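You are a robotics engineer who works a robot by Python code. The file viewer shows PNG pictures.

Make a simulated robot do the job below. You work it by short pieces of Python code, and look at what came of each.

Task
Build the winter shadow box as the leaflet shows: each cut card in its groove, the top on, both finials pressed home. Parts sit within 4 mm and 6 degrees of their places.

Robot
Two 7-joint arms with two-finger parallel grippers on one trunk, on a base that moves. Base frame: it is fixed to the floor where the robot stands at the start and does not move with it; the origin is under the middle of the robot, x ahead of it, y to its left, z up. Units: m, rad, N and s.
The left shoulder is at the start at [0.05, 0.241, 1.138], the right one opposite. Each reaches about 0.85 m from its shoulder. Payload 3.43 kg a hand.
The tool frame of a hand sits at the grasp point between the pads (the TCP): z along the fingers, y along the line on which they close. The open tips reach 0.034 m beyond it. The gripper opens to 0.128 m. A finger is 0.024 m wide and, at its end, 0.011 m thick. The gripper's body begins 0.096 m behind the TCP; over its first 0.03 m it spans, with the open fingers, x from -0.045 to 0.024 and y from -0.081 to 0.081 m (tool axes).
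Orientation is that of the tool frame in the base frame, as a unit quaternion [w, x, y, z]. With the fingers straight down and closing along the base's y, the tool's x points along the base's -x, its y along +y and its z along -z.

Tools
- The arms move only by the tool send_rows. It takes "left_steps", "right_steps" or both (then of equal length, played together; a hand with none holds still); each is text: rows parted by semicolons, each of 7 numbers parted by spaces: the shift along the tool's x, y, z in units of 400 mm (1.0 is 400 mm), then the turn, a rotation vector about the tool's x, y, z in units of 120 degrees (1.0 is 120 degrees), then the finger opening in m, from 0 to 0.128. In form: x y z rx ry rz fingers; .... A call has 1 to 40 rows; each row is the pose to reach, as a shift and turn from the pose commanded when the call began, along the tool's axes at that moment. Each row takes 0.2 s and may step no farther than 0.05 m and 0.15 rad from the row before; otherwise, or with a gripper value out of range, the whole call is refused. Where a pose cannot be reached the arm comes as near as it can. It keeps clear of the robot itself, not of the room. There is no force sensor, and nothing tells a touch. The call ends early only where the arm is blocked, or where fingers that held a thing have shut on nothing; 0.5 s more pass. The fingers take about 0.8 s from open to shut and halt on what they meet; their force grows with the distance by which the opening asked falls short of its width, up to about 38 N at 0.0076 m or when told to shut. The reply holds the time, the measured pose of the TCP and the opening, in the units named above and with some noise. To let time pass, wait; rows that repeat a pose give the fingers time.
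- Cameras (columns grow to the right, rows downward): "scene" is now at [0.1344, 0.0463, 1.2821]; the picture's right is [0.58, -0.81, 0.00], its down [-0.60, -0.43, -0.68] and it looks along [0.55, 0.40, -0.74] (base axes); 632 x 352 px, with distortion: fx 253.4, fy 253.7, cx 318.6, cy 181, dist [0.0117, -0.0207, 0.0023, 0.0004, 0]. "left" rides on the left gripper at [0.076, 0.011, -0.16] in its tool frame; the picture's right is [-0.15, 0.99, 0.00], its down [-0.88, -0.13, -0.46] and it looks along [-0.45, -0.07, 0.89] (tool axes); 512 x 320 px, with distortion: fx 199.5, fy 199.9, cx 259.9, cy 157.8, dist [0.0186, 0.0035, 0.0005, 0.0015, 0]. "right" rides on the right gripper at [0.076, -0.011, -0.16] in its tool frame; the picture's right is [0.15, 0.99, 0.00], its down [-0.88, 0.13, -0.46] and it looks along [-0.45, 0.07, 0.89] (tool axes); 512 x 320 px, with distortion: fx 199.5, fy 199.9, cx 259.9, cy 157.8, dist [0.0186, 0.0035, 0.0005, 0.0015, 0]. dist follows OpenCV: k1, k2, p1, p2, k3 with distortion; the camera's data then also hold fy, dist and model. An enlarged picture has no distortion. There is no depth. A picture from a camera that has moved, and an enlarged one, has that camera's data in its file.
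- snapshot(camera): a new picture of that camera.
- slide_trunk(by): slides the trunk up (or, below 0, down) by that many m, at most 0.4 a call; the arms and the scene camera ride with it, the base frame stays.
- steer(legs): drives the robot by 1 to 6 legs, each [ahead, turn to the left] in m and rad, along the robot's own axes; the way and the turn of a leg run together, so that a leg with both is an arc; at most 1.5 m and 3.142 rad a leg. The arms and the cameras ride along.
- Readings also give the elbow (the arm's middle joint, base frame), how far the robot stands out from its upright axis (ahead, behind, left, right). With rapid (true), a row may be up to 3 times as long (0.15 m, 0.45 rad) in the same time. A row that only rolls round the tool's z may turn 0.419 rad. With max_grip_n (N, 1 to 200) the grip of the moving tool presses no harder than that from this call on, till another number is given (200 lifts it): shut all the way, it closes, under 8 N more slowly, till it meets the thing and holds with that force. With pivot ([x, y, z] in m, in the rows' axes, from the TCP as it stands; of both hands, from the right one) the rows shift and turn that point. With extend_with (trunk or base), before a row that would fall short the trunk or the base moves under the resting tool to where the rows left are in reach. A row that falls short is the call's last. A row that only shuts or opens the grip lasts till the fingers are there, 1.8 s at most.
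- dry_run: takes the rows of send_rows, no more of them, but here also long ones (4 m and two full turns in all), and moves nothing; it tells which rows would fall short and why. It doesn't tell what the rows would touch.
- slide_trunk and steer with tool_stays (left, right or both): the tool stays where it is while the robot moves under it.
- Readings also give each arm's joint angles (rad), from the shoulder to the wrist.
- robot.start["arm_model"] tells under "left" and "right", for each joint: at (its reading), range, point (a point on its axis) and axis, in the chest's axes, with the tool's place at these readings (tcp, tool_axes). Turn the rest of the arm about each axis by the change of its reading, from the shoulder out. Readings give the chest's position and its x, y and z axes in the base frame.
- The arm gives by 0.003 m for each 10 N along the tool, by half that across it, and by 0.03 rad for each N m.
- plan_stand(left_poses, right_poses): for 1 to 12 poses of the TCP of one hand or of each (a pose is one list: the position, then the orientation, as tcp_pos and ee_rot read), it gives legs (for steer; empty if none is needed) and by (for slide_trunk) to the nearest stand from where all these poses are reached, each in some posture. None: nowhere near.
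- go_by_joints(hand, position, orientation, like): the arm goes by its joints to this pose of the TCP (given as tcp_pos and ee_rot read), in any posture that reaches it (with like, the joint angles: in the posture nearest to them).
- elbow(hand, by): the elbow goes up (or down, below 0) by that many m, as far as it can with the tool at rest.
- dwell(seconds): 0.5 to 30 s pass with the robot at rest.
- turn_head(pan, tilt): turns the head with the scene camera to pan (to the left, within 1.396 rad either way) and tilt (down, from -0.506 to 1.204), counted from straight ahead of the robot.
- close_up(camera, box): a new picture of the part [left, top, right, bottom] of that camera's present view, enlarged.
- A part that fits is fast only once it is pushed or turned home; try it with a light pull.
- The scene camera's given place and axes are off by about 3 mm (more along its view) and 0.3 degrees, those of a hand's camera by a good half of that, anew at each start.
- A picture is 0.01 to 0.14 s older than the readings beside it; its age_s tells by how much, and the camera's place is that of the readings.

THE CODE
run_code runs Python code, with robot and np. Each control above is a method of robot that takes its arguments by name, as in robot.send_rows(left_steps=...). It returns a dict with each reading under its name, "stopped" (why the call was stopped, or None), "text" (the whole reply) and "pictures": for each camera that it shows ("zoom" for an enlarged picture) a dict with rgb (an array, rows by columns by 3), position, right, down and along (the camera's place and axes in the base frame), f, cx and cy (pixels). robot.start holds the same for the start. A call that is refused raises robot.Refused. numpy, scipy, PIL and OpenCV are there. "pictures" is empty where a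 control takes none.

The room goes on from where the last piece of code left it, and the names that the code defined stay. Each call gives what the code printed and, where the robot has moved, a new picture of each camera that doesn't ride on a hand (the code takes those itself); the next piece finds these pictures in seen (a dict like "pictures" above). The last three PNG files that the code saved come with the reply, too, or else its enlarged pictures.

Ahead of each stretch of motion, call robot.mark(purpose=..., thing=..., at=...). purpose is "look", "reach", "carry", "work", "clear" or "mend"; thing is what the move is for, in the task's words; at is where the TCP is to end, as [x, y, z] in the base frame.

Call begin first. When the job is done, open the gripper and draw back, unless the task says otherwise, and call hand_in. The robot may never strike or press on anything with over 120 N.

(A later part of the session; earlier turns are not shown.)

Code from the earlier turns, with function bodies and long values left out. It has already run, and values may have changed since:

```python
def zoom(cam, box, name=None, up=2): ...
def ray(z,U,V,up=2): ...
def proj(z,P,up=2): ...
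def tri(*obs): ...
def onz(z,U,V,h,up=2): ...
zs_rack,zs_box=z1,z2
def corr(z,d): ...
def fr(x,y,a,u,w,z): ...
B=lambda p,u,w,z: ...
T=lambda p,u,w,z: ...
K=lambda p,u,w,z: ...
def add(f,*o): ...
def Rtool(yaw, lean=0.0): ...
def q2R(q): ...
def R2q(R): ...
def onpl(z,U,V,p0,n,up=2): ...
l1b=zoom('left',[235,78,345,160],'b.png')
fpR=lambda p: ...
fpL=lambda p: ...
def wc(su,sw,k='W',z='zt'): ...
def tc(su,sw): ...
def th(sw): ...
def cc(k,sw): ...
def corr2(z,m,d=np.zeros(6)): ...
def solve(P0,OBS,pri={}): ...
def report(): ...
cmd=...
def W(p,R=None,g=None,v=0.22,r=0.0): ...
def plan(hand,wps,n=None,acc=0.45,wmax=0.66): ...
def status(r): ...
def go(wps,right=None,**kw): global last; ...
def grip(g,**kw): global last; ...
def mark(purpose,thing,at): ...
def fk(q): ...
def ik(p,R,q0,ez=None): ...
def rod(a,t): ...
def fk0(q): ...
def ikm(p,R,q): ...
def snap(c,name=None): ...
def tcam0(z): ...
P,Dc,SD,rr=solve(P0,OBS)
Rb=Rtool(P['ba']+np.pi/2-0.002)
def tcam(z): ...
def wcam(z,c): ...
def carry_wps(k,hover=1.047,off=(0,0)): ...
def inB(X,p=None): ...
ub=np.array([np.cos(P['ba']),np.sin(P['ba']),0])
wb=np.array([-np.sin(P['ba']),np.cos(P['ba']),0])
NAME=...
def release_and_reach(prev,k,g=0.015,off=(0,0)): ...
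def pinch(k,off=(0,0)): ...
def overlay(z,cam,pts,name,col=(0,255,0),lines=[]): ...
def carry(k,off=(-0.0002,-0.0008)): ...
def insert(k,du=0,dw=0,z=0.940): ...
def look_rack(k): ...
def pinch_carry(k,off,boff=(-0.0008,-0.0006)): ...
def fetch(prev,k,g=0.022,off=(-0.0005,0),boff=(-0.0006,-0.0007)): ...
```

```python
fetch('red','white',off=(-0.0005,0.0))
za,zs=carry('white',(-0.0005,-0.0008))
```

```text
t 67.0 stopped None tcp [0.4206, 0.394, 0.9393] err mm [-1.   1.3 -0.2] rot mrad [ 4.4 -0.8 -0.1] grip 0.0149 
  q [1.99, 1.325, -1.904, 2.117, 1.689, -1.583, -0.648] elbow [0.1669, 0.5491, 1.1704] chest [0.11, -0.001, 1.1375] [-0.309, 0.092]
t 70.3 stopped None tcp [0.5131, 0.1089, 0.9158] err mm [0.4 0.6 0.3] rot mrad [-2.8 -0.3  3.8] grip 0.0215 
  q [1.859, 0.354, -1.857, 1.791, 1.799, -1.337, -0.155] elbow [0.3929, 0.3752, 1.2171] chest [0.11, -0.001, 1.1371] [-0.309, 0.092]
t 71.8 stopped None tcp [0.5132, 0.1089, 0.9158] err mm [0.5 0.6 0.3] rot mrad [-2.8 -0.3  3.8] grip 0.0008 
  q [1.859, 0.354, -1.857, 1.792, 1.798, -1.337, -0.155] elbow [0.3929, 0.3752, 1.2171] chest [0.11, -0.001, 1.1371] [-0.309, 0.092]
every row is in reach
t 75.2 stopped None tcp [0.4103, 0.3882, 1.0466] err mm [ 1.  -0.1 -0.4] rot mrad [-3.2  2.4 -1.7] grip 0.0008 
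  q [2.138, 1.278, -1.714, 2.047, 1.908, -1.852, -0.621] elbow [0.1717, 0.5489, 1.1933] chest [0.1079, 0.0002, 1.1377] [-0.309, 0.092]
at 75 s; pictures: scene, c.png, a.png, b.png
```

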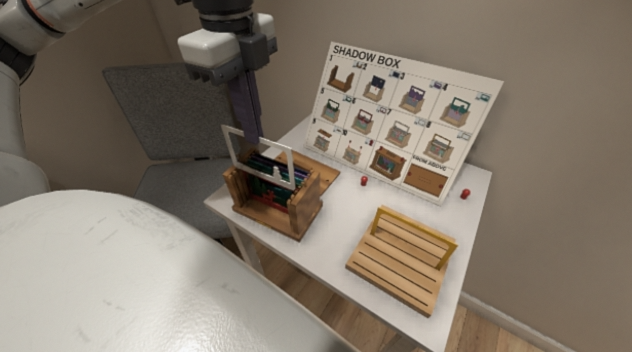

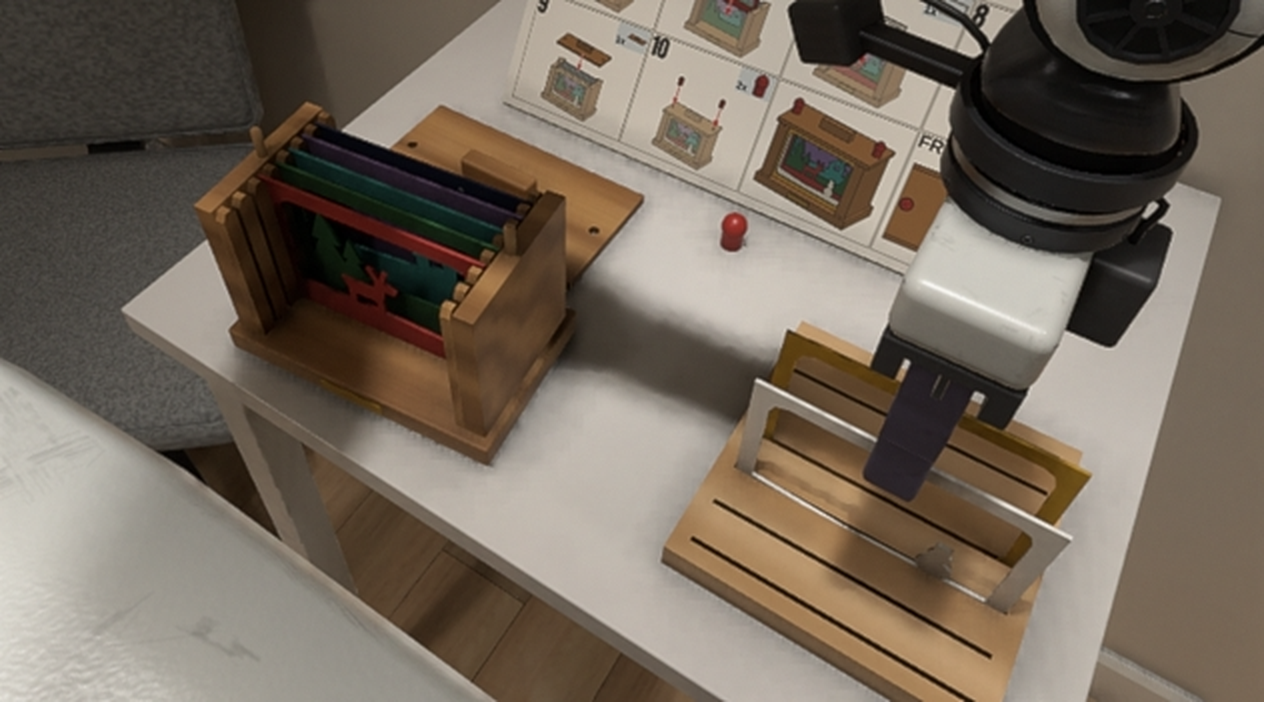

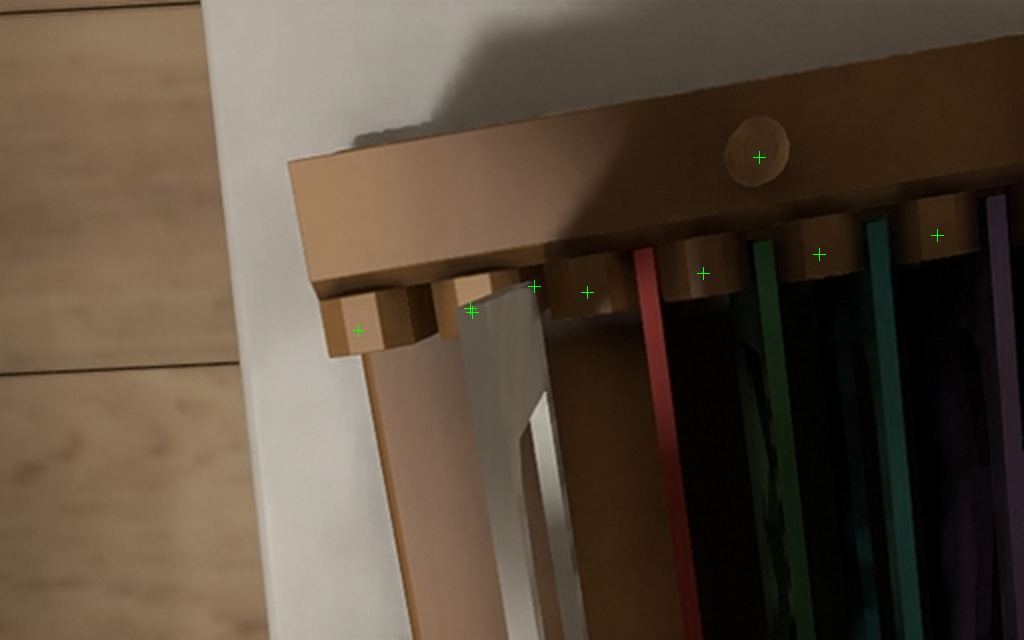

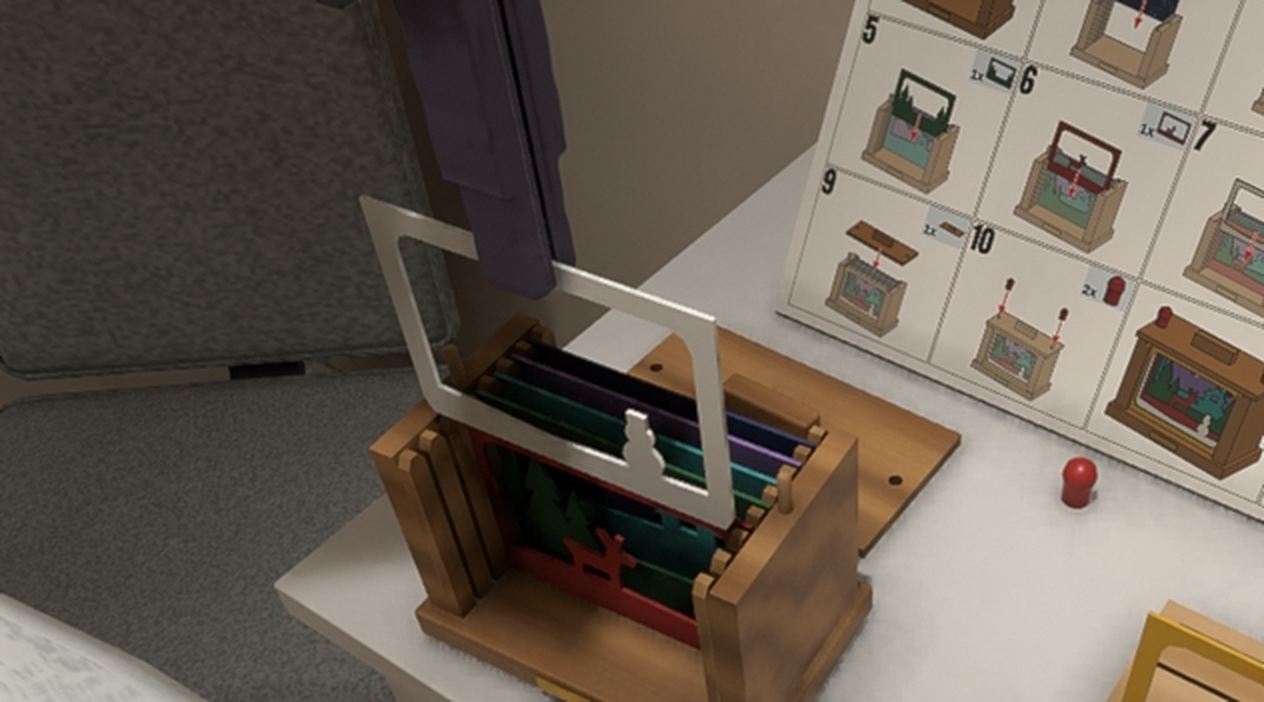

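```python
za,zs=insert('white',0.0003,0.0,z=0.9395)
```

```text
t 77.4 stopped None tcp [0.4086, 0.3883, 0.9387] err mm [-1.  -0.1 -0.8] rot mrad [-3.2  2.4 -1.7] grip 0.0008 
  q [1.979, 1.351, -1.885, 2.159, 1.693, -1.595, -0.63] elbow [0.1602, 0.5545, 1.1644] chest [0.1098, 0.0006, 1.1372] [-0.309, 0.092]
at 77 s; pictures: scene, a.png, b.png
```

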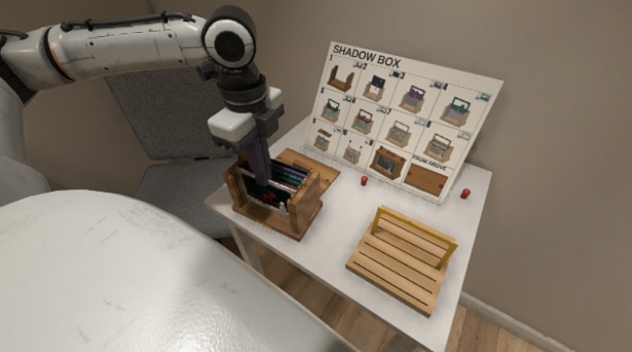

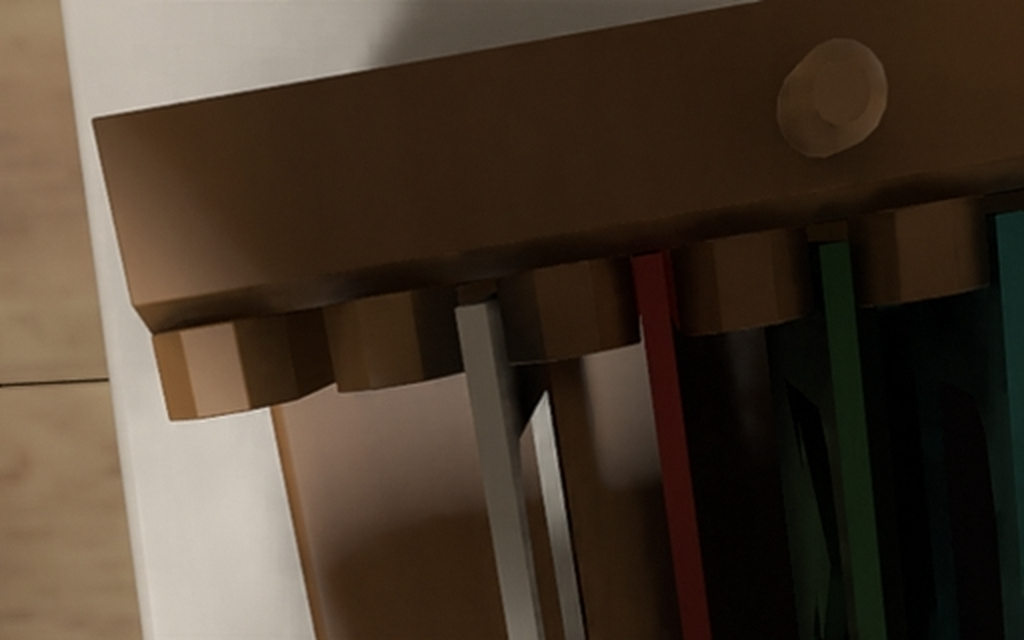

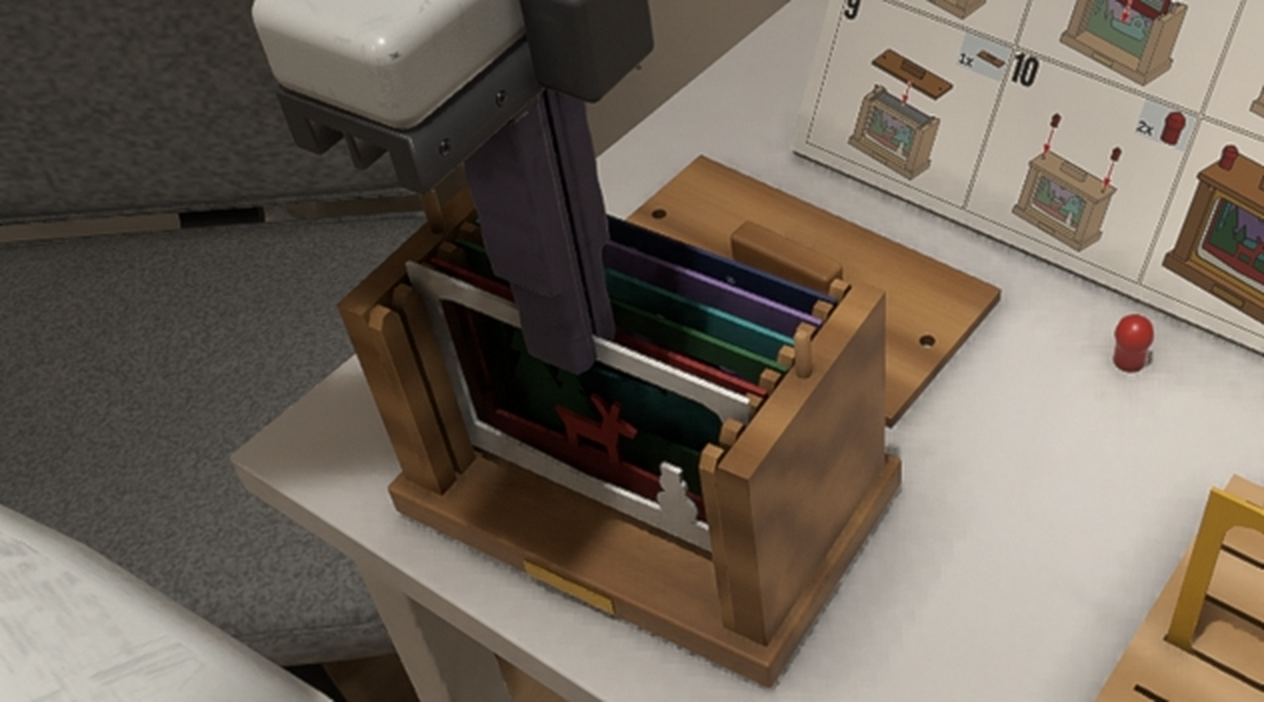

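```python
fetch('white','yellow',off=(-0.0005,0.0))
za,zs=carry('yellow',(-0.0004,-0.0007))
```

```text
t 78.1 stopped None tcp [0.4085, 0.3883, 0.9387] err mm [-1.1 -0.1 -0.8] rot mrad [-3.2  2.4 -1.7] grip 0.0145 
  q [1.977, 1.351, -1.885, 2.161, 1.693, -1.595, -0.63] elbow [0.1602, 0.5545, 1.1644] chest [0.1098, 0.0006, 1.1372] [-0.309, 0.092]
t 81.5 stopped None tcp [0.5389, 0.114, 0.9154] err mm [ 0.7  0.7 -0.1] rot mrad [0.  0.  2.3] grip 0.0217 
  q [1.813, 0.34, -1.824, 1.682, 1.784, -1.381, -0.237] elbow [0.3971, 0.373, 1.2032] chest [0.1089, 0.0006, 1.1367] [-0.309, 0.092]
t 82.9 stopped None tcp [0.5387, 0.1141, 0.9152] err mm [ 0.5  0.8 -0.3] rot mrad [0.  0.  2.3] grip 0.001 
  q [1.813, 0.34, -1.824, 1.682, 1.784, -1.379, -0.237] elbow [0.3971, 0.373, 1.2032] chest [0.1089, 0.0006, 1.1367] [-0.309, 0.092]
every row is in reach
t 86.4 stopped None tcp [0.3971, 0.3845, 1.0462] err mm [ 0.1 -0.1 -0.8] rot mrad [ 0.8  4.4 -2.9] grip 0.001 
  q [2.126, 1.307, -1.679, 2.094, 1.92, -1.869, -0.6] elbow [0.1608, 0.5512, 1.1902] chest [0.1093, -0.001, 1.1367] [-0.309, 0.092]
at 86 s; pictures: scene, c.png, a.png, b.png
```

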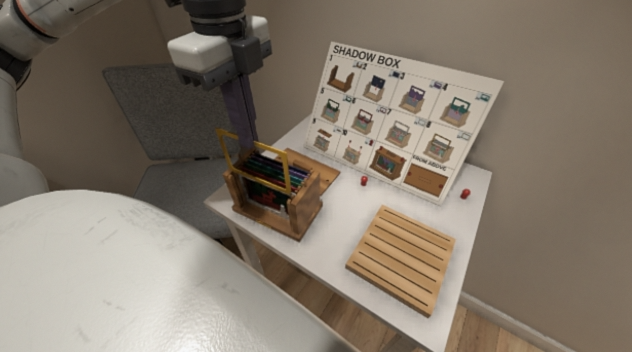

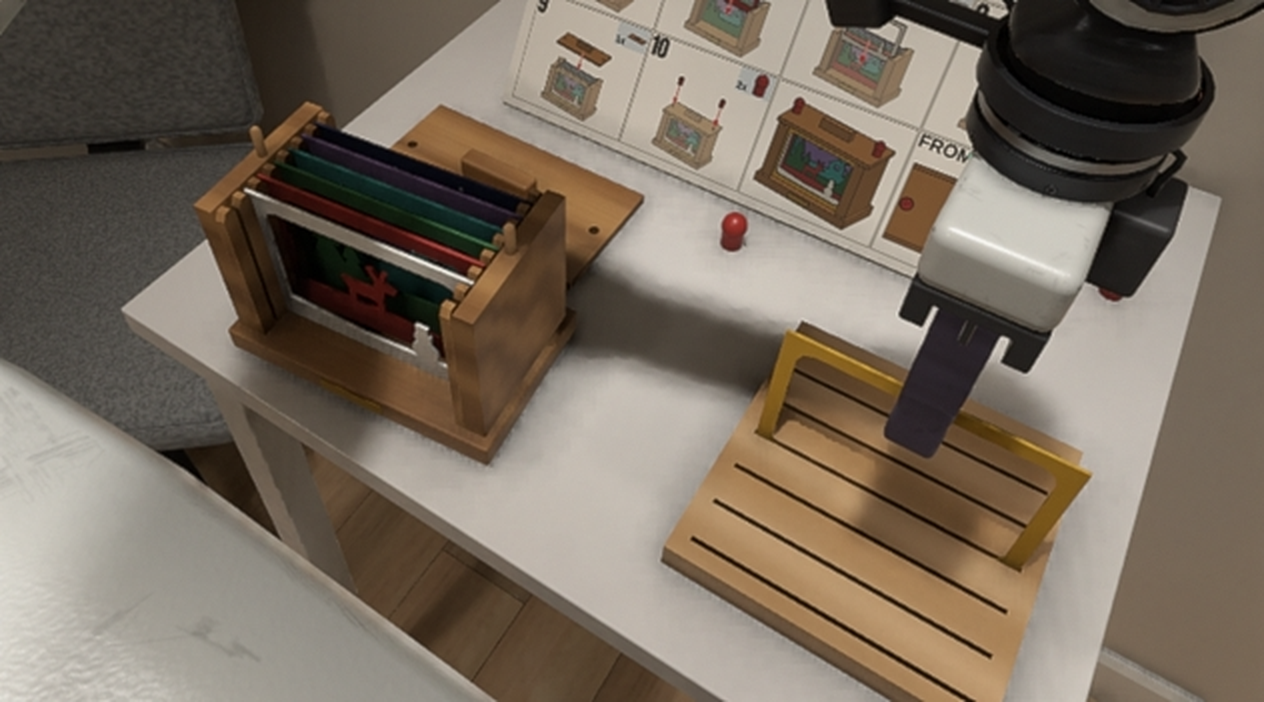

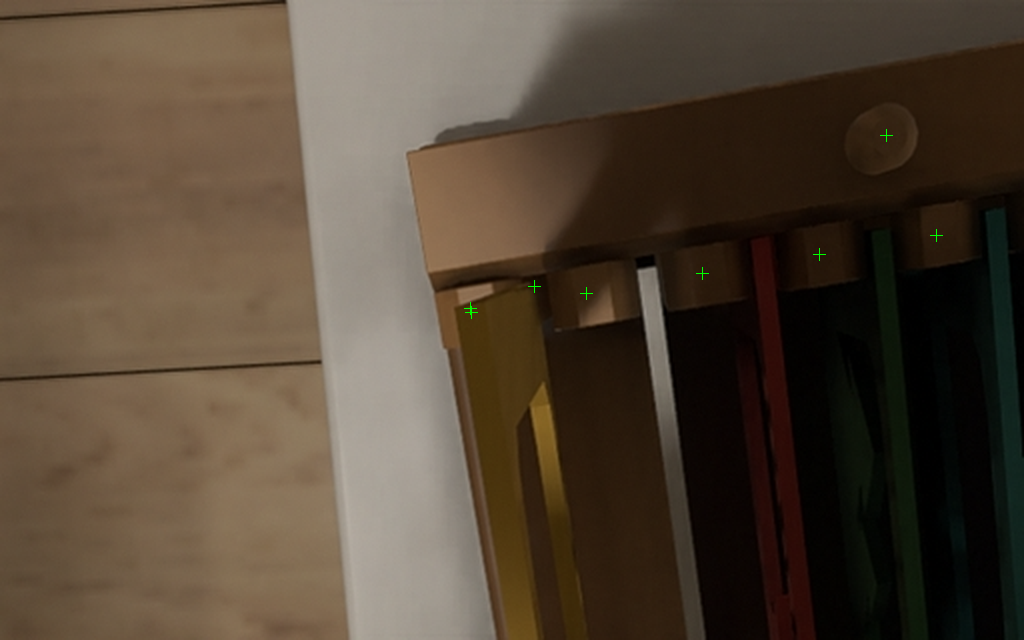

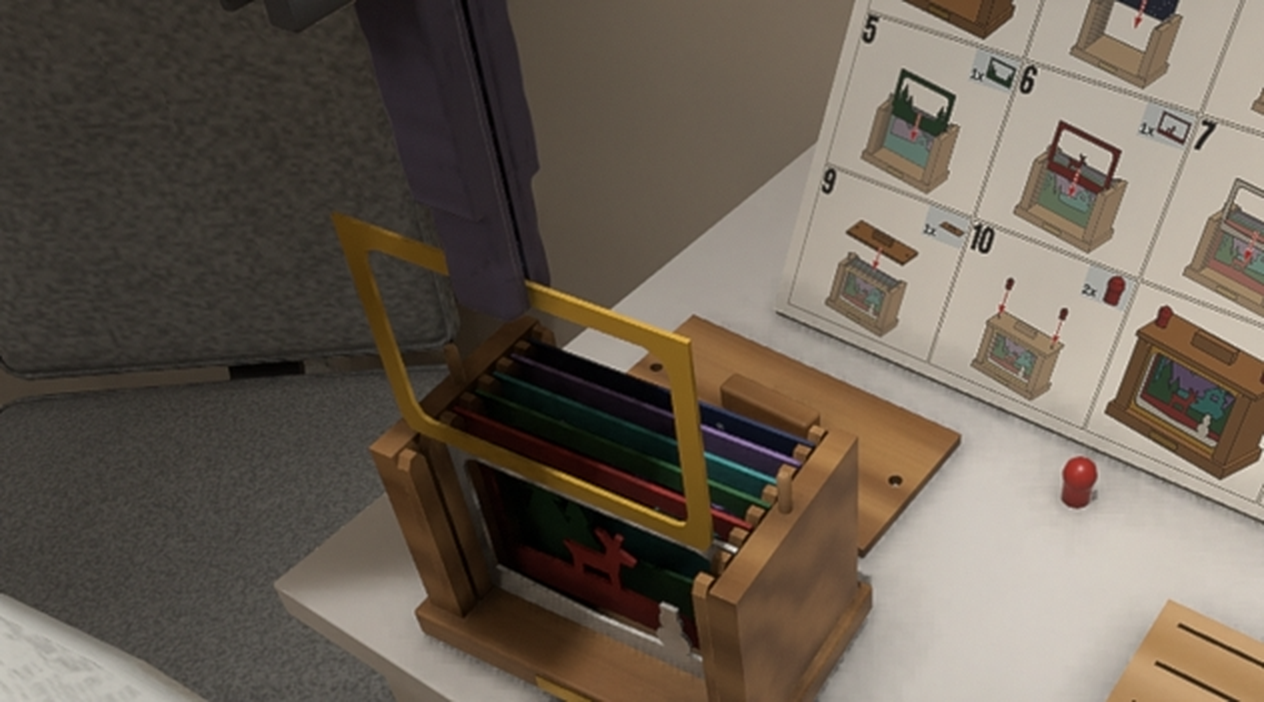

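```python
zt_=zoom('left',[300,20,420,135],'c.png')
za,zs=insert('yellow',0.0003,-0.0008,z=0.9395)
c=corr2(zs_box,Dc['s'],Dc['s0']); ut=np.array([np.cos(P['ta']),np.sin(P['ta']),0]); wt=np.array([-ut[1],ut[0],0])
def inT(X): d=X-T(P,0,0,0); return np.array([d@ut,d@wt,d[2]])
a=onz(c,697,210,P['tz']); print('handle front-left foot',inT(a)); print('front top',inT(onpl(c,694,182,a,ut)))
c=corr2(l1b,Dc['l'],Dc['l1']); print(inT(onz(c,575,265,P['tz'])),inT(onz(c,600,326,P['tz']+.015)))
print('hole dia',np.linalg.norm(onz(c,821,202,P['tz'])-onz(c,845,202,P['tz'])))
```

```text
t 88.6 stopped None tcp [0.3983, 0.3841, 0.9392] err mm [ 0.8  0.1 -0.3] rot mrad [ 0.8  4.4 -2.9] grip 0.001 
  q [1.892, 1.384, -1.782, 2.208, 1.682, -1.623, -0.609] elbow [0.1495, 0.5545, 1.1586] chest [0.1092, -0.001, 1.1366] [-0.309, 0.092]
handle front-left foot [-0.0046  0.0308  0.7867]
front top [-0.0046  0.0304  0.8016]
[-0.0075 -0.0002  0.7867] [0.0099 0.001  0.8017]
hole dia 0.007684182375863283
at 89 s; pictures: scene, c.png, a.png, b.png
```

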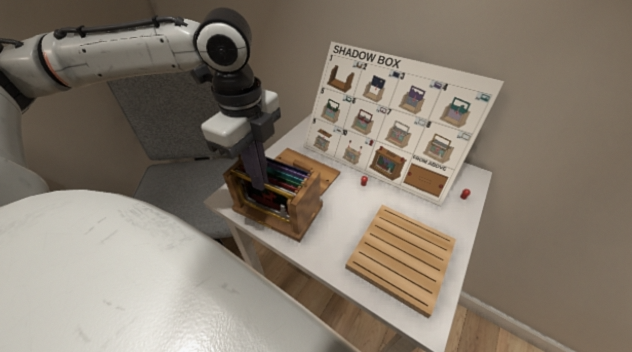

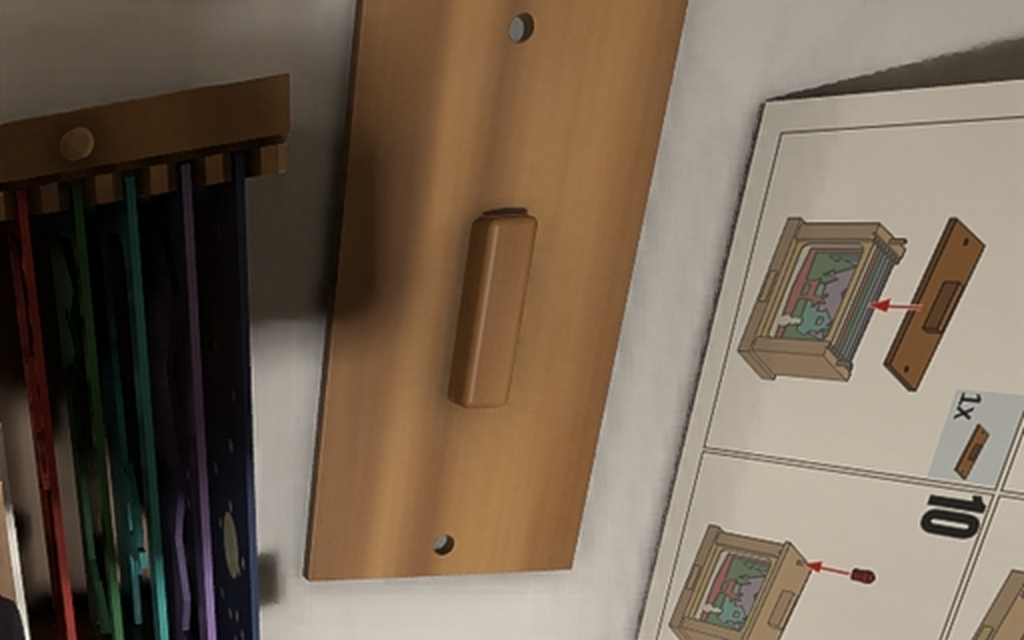

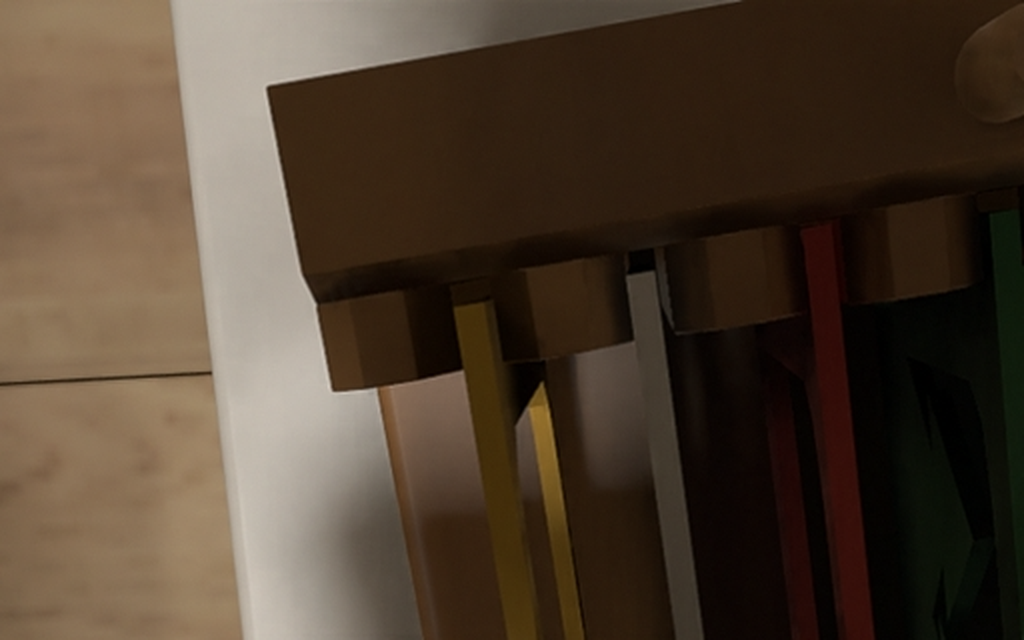

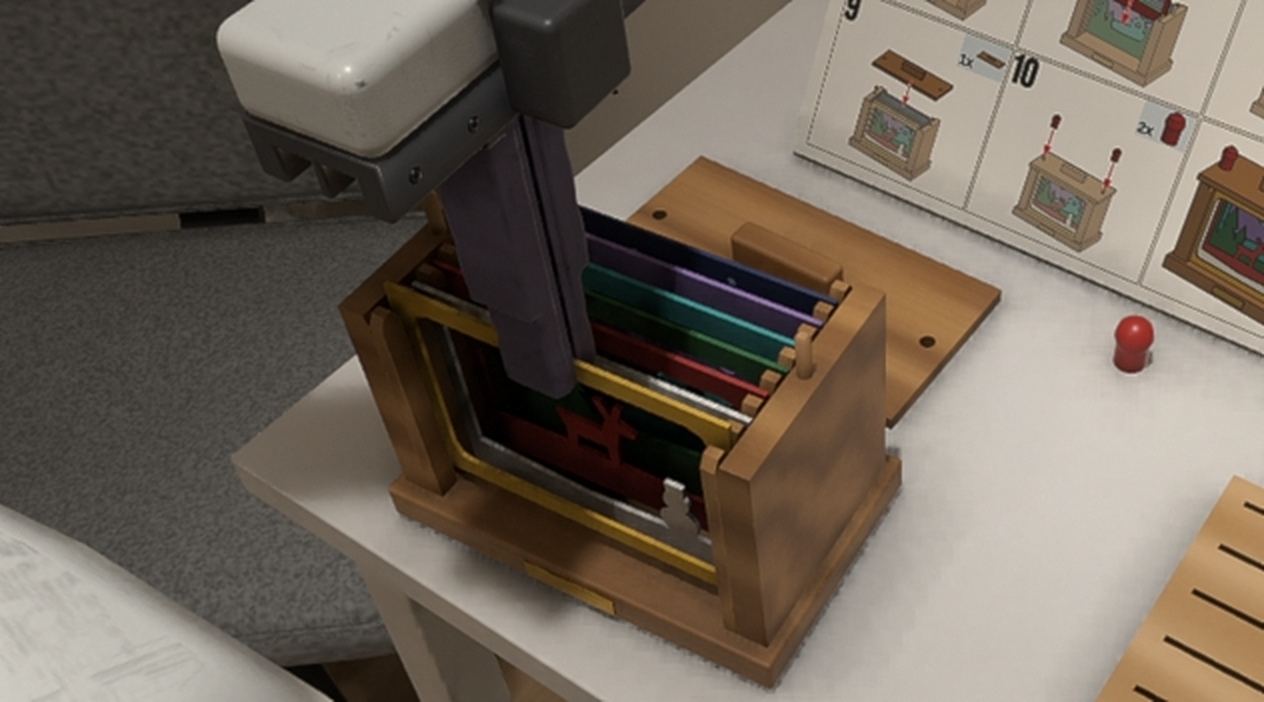

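```python
Rt=Rtool(P['ta']+np.pi/2-0.001)
p=cmd['left'][0]; mark('clear',NAME['yellow'],[p[0],p[1],0.975]); grip(0.015)
a=T(P,0,0,0.85)
w=[W([p[0],p[1],0.975],r=0.02,v=.15),W([a[0],a[1],0.975],Rt,0.038,r=0.05),W(a,v=0.14)]
d=robot.dry_run(left_steps=plan('left',w+[W(T(P,0,0,.822))])[0])['text']; print(d); assert 'every row' in d
mark('reach','top',T(P,0,0,.824)); go(w)
za=zoom('left',[208,25,293,78],'a.png')
zb=zoom('left',[180,85,340,205],'b.png')
zs=zoom('scene',[205,120,345,245],'c.png')
```

```text
t 89.3 stopped None tcp [0.3984, 0.3841, 0.9391] err mm [ 0.9  0.1 -0.4] rot mrad [ 0.8  4.4 -2.9] grip 0.0147 
  q [1.892, 1.384, -1.782, 2.208, 1.682, -1.623, -0.609] elbow [0.1495, 0.5545, 1.1586] chest [0.1092, -0.001, 1.1366] [-0.309, 0.092]
every row is in reach
t 92.1 stopped None tcp [0.5677, 0.4529, 0.8504] err mm [-1.3  0.8  0.4] rot mrad [ 3.1 -2.5  0.6] grip 0.0388 
  q [1.658, 0.949, -1.871, 1.398, 1.658, -1.353, -1.096] elbow [0.2802, 0.5143, 1.1481] chest [0.1092, -0.001, 1.1364] [-0.309, 0.092]
at 92 s; pictures: scene, a.png, b.png, c.png
```

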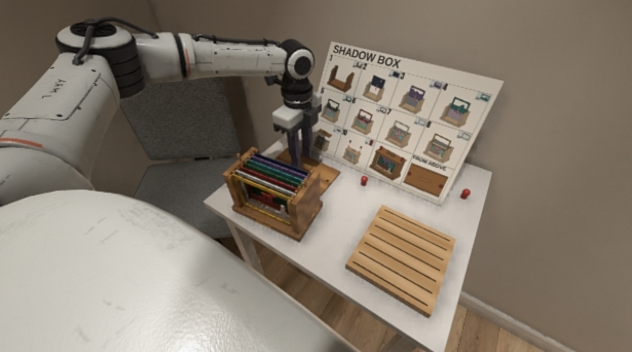

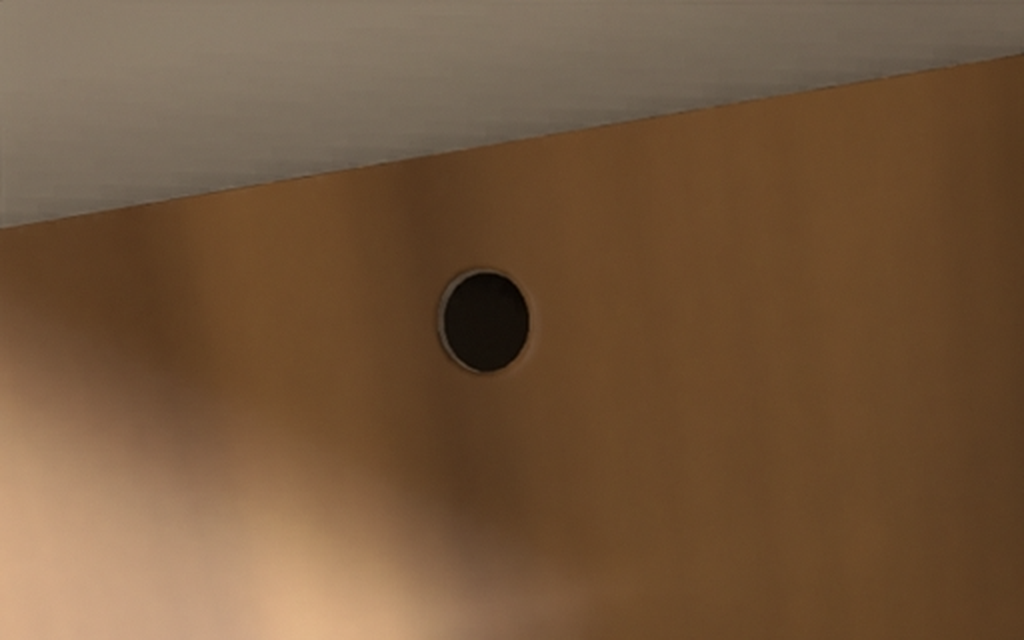

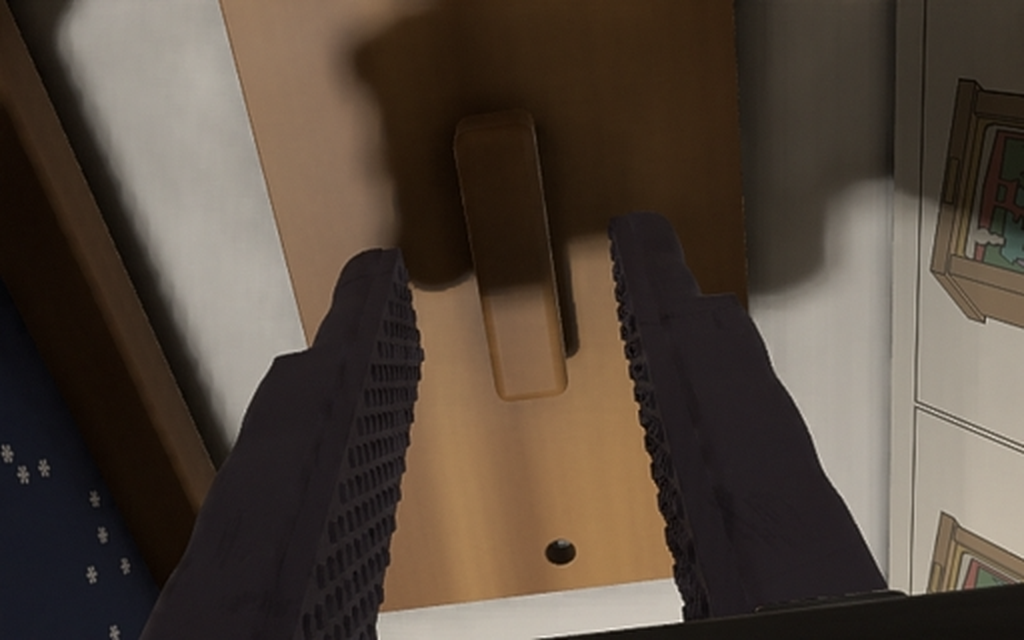

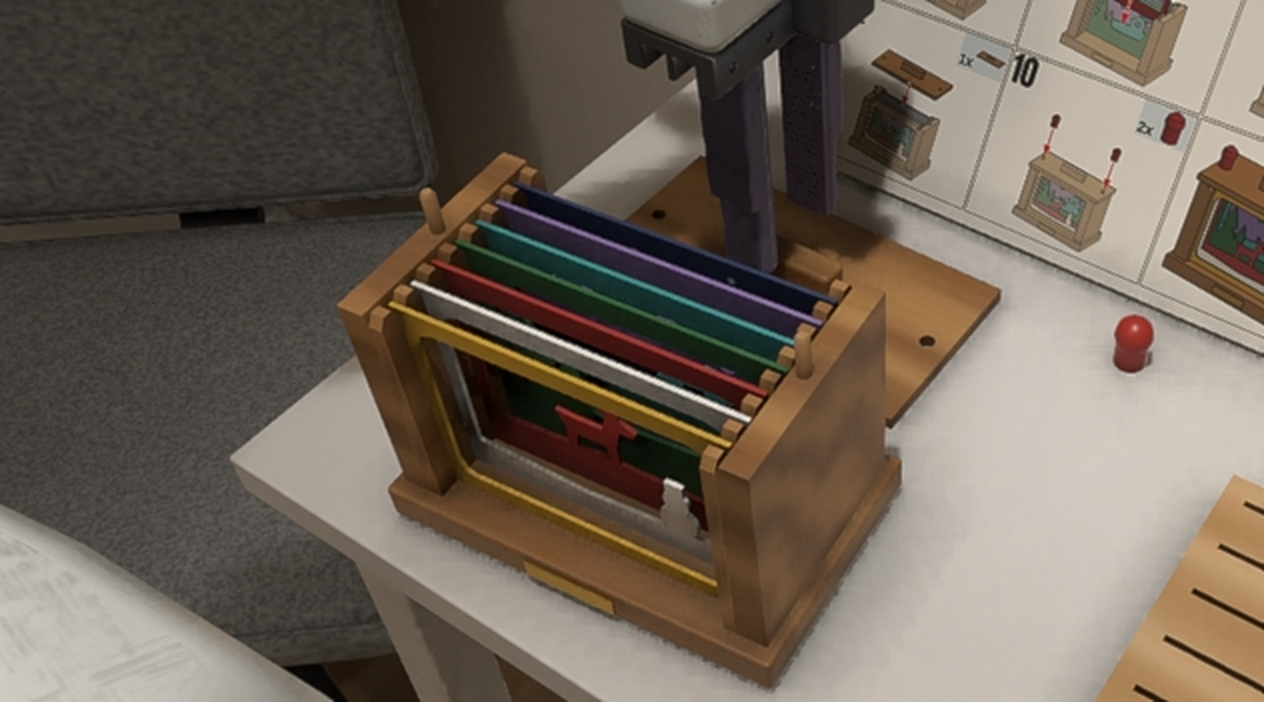

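```python
h=0.8502-P['tz']; hl=onz(tcam(za),484,320,h); hr=onz(tcam(zb),561,551,h); print(hl,hr,np.linalg.norm(hl-hr))
mid=(hl+hr)/2; assert np.abs(mid[:2]).max()<0.003
a=T(P,mid[1]+0.0002,mid[0]+0.0005,0.824); mark('reach','top',a)
go([W(a,None,0.028,v=0.06)]); grip(0.0,max_grip_n=25)
ztA=zoom('left',[208,25,293,78],'a.png')
ztB=zoom('left',[230,160,315,213],'b.png')
ztC=zoom('left',[170,20,350,210],'c.png')
```

```text
[ 0.0814 -0.      0.0635] [-0.0843 -0.0004  0.0635] 0.16565877422504308
t 93.1 stopped None tcp [0.5694, 0.4511, 0.8254] err mm [ 0.2 -0.1  1.4] rot mrad [ 1.5 -1.3  3.4] grip 0.0279 
  q [1.625, 0.934, -1.906, 1.379, 1.658, -1.29, -1.1] elbow [0.2857, 0.5095, 1.1402] chest [0.11, 0.0009, 1.1381] [-0.309, 0.092]
t 94.2 stopped None tcp [0.5693, 0.4511, 0.8253] err mm [ 0.1 -0.1  1.3] rot mrad [ 1.5 -1.3  0.6] grip 0.0153 
  q [1.623, 0.934, -1.906, 1.379, 1.658, -1.29, -1.1] elbow [0.2857, 0.5095, 1.1402] chest [0.11, 0.0009, 1.1381] [-0.309, 0.092]
at 94 s; pictures: scene, a.png, b.png, c.png
```

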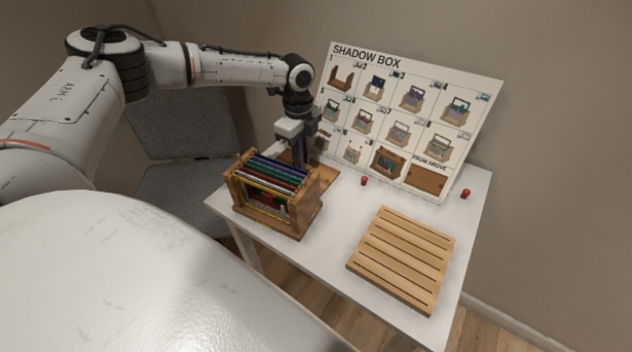

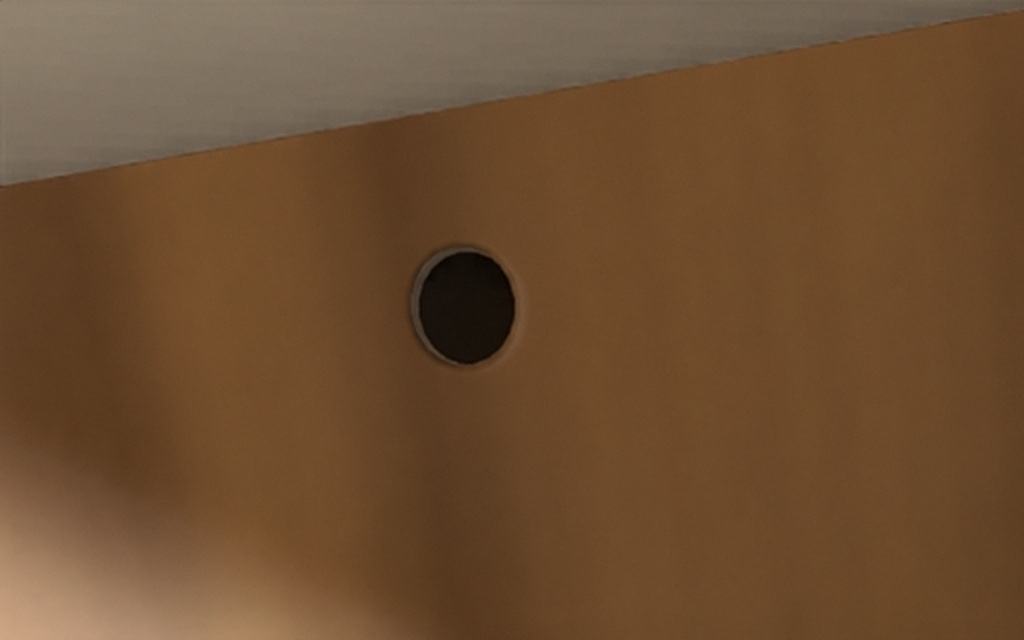

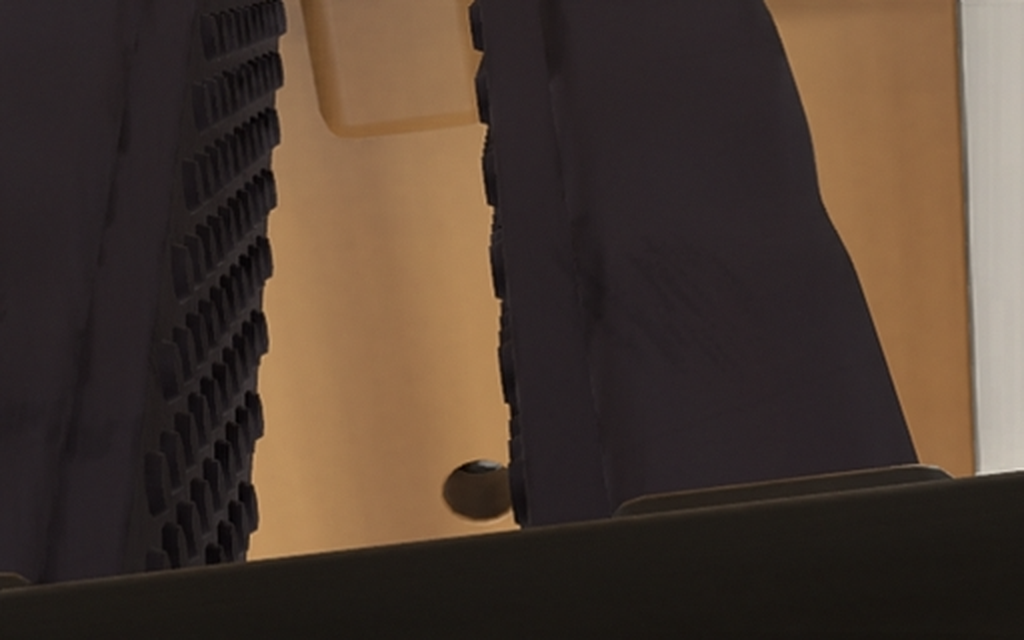

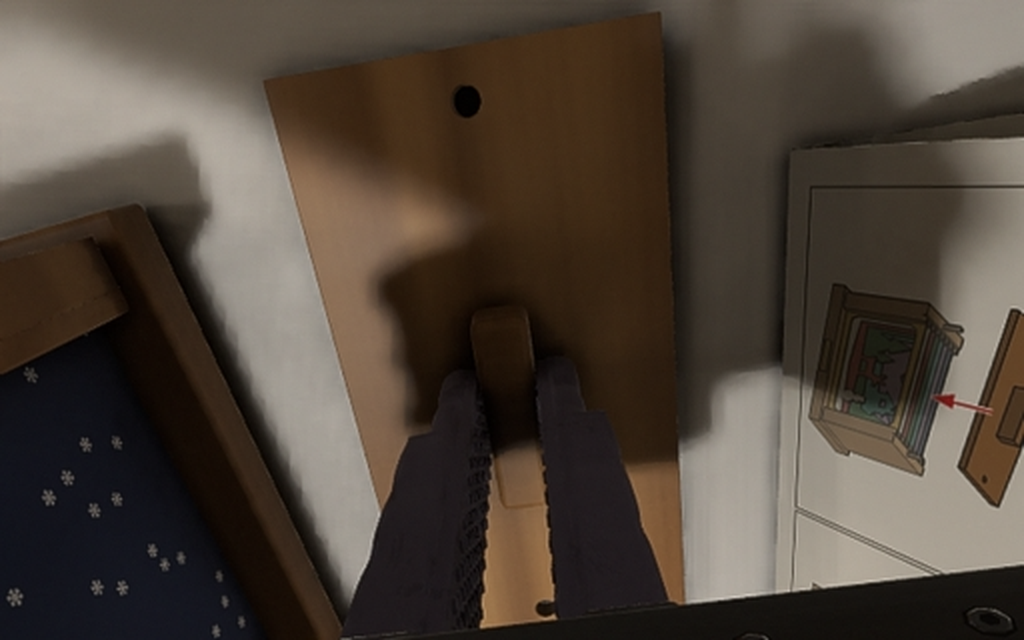

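```python
for h in (.037,.038,.039):
    hl=onz(tcam(ztA),463,305,h); hr=onz(tcam(ztB),480,490,h); print(hl,hr,np.linalg.norm(hl-hr))
hl=onz(tcam(ztA),463,305,.038)
p=cmd['left'][0]; b=B(P,-0.0005-(hl[1]+0.0003),-0.0008-(hl[0]-0.0823),0.975)
mark('carry','top',[b[0],b[1],0.95])
go([W(p+[0,0,.01],v=.06),W([p[0],p[1],0.997],r=0.03,v=.18),W([b[0],b[1],0.997],Rb,r=0.02,v=.18),W(b,v=0.06)])
za=zoom('left',[208,25,293,78],'a.png')
zb=zoom('left',[230,160,315,213],'b.png')
zs=zoom('scene',[215,125,335,205],'c.png')
```

```text
[ 0.082 -0.     0.037] [-0.0838 -0.0004  0.037 ] 0.16580094678050405
[ 0.0821 -0.0001  0.038 ] [-0.0846 -0.0004  0.038 ] 0.16664333448364432
[ 0.0821 -0.0002  0.039 ] [-0.0854 -0.0005  0.039 ] 0.16748572218678462
t 96.9 stopped None tcp [0.4328, 0.3968, 0.9754] err mm [-1.   0.8  0.4] rot mrad [-2.4  6.8  2.7] grip 0.0153 
  q [1.969, 1.283, -1.777, 2.039, 1.756, -1.682, -0.668] elbow [0.1812, 0.5491, 1.1773] chest [0.1101, 0.001, 1.1383] [-0.309, 0.092]
at 97 s; pictures: scene, a.png, b.png, c.png
```

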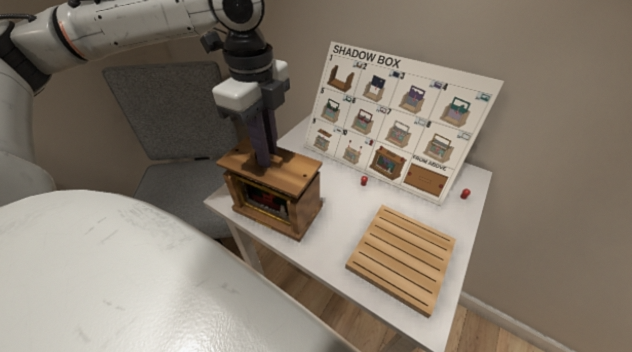

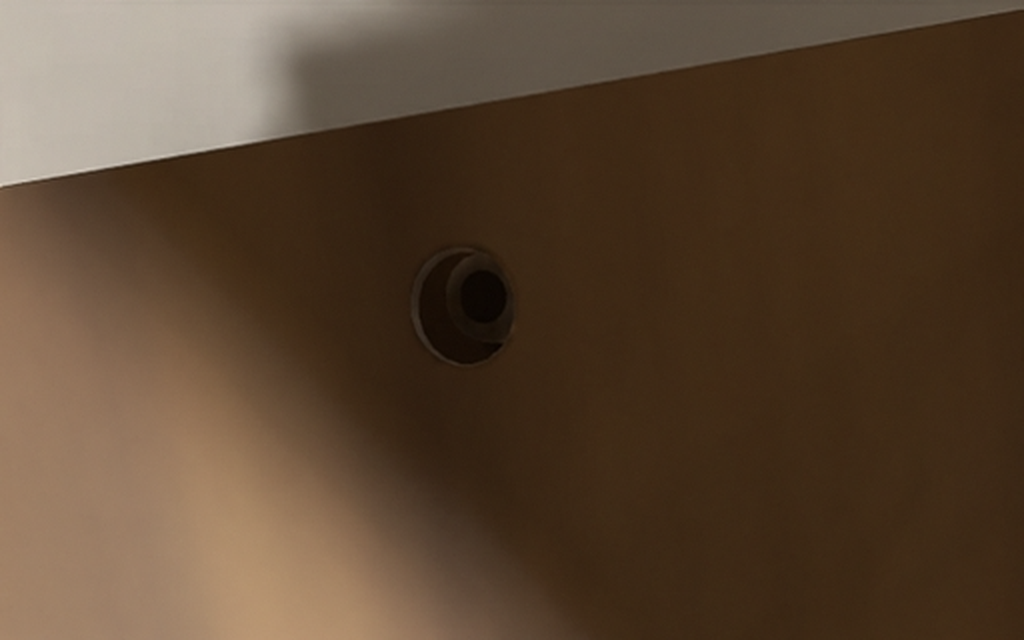

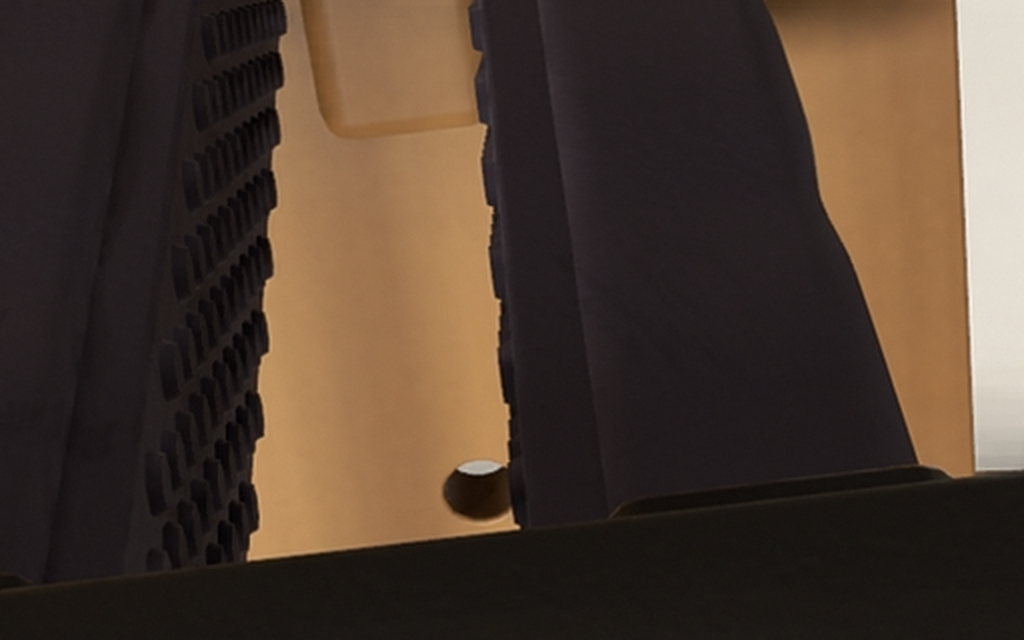

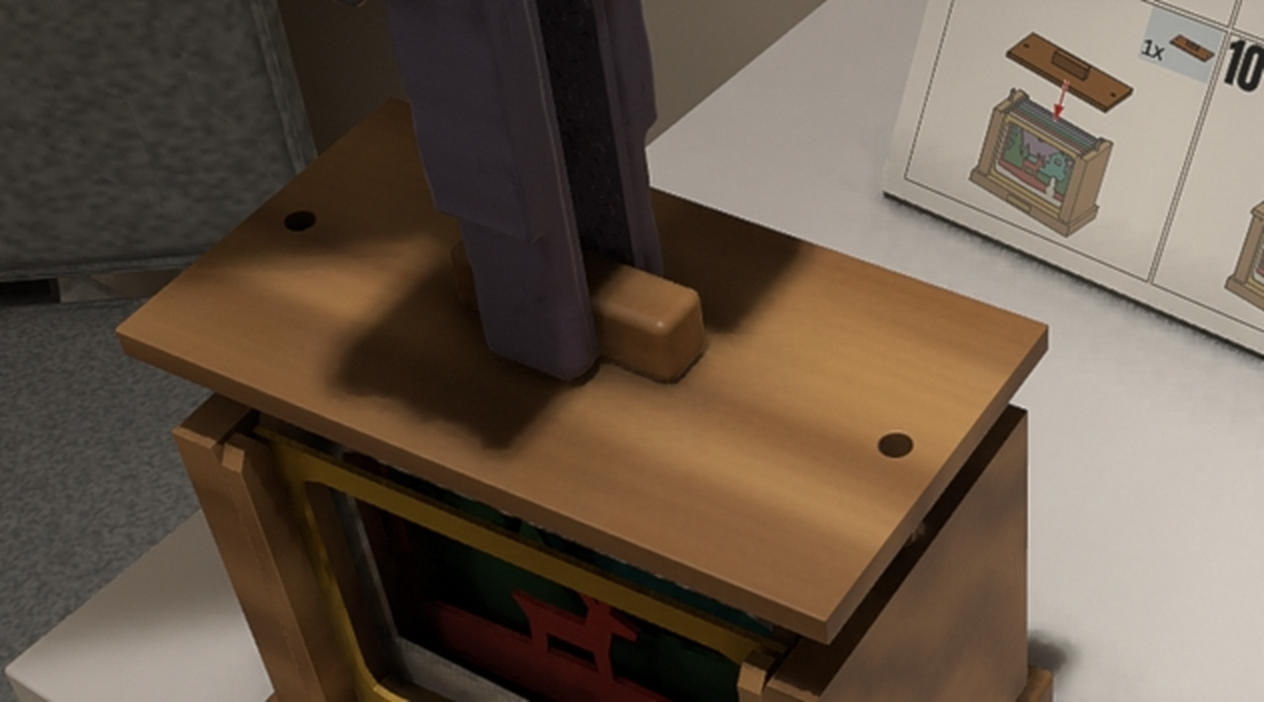

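```python
print('peg',onz(tcam(za),484,295,0.049),'hole',hl)
sc=wcam(zs,'s')
for n_,uv in [('FL',(172,433)),('BR',(1028,411))]: print(n_,inB(onz(sc,*uv,P['zt'])))
for zz in (0.936,0.937,0.938):
    print(zz,[inB(onz(sc,*uv,zz))[:2] for uv in [(300,221),(896,445),(115,331),(827,625),(1048,325)]])
```

```text
peg [0.0828 0.001  0.049 ] hole [ 0.0821 -0.0001  0.038 ]
FL [-0.0508  0.0895  0.9062]
BR [ 0.0501 -0.0898  0.9062]
0.936 [array([0.0005, 0.0841]), array([ 0.0007, -0.0824]), array([-0.0501,  0.0965]), array([-0.0504, -0.0951]), array([ 0.0507, -0.0947])]
0.937 [array([-0.0004,  0.0831]), array([-0.0001, -0.0829]), array([-0.0508,  0.0954]), array([-0.0511, -0.0956]), array([ 0.0497, -0.0951])]
0.938 [array([-0.0012,  0.0821]), array([-0.0009, -0.0835]), array([-0.0515,  0.0944]), array([-0.0518, -0.0961]), array([ 0.0487, -0.0956])]
at 97 s; pictures: none, as the robot has not moved
```

```python
p=cmd['left'][0]+ub*0.0005+wb*0.0004
mark('carry','top',[p[0],p[1],0.950])
go([W([p[0],p[1],0.971],v=0.015),W([p[0],p[1],0.964],v=0.015),W([p[0],p[1],0.950],v=0.025)])
za=zoom('left',[208,25,293,78],'a.png')
zs=zoom('scene',[215,135,335,215],'c.png')
```

```text
t 98.6 stopped None tcp [0.4341, 0.3959, 0.9516] err mm [-0.1 -0.6  1.6] rot mrad [2.  6.  2.7] grip 0.0153 
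  q [1.963, 1.288, -1.85, 2.053, 1.714, -1.613, -0.674] elbow [0.1785, 0.5499, 1.1745] chest [0.11, 0.0008, 1.1384] [-0.309, 0.092]
at 99 s; pictures: scene, a.png, c.png
```

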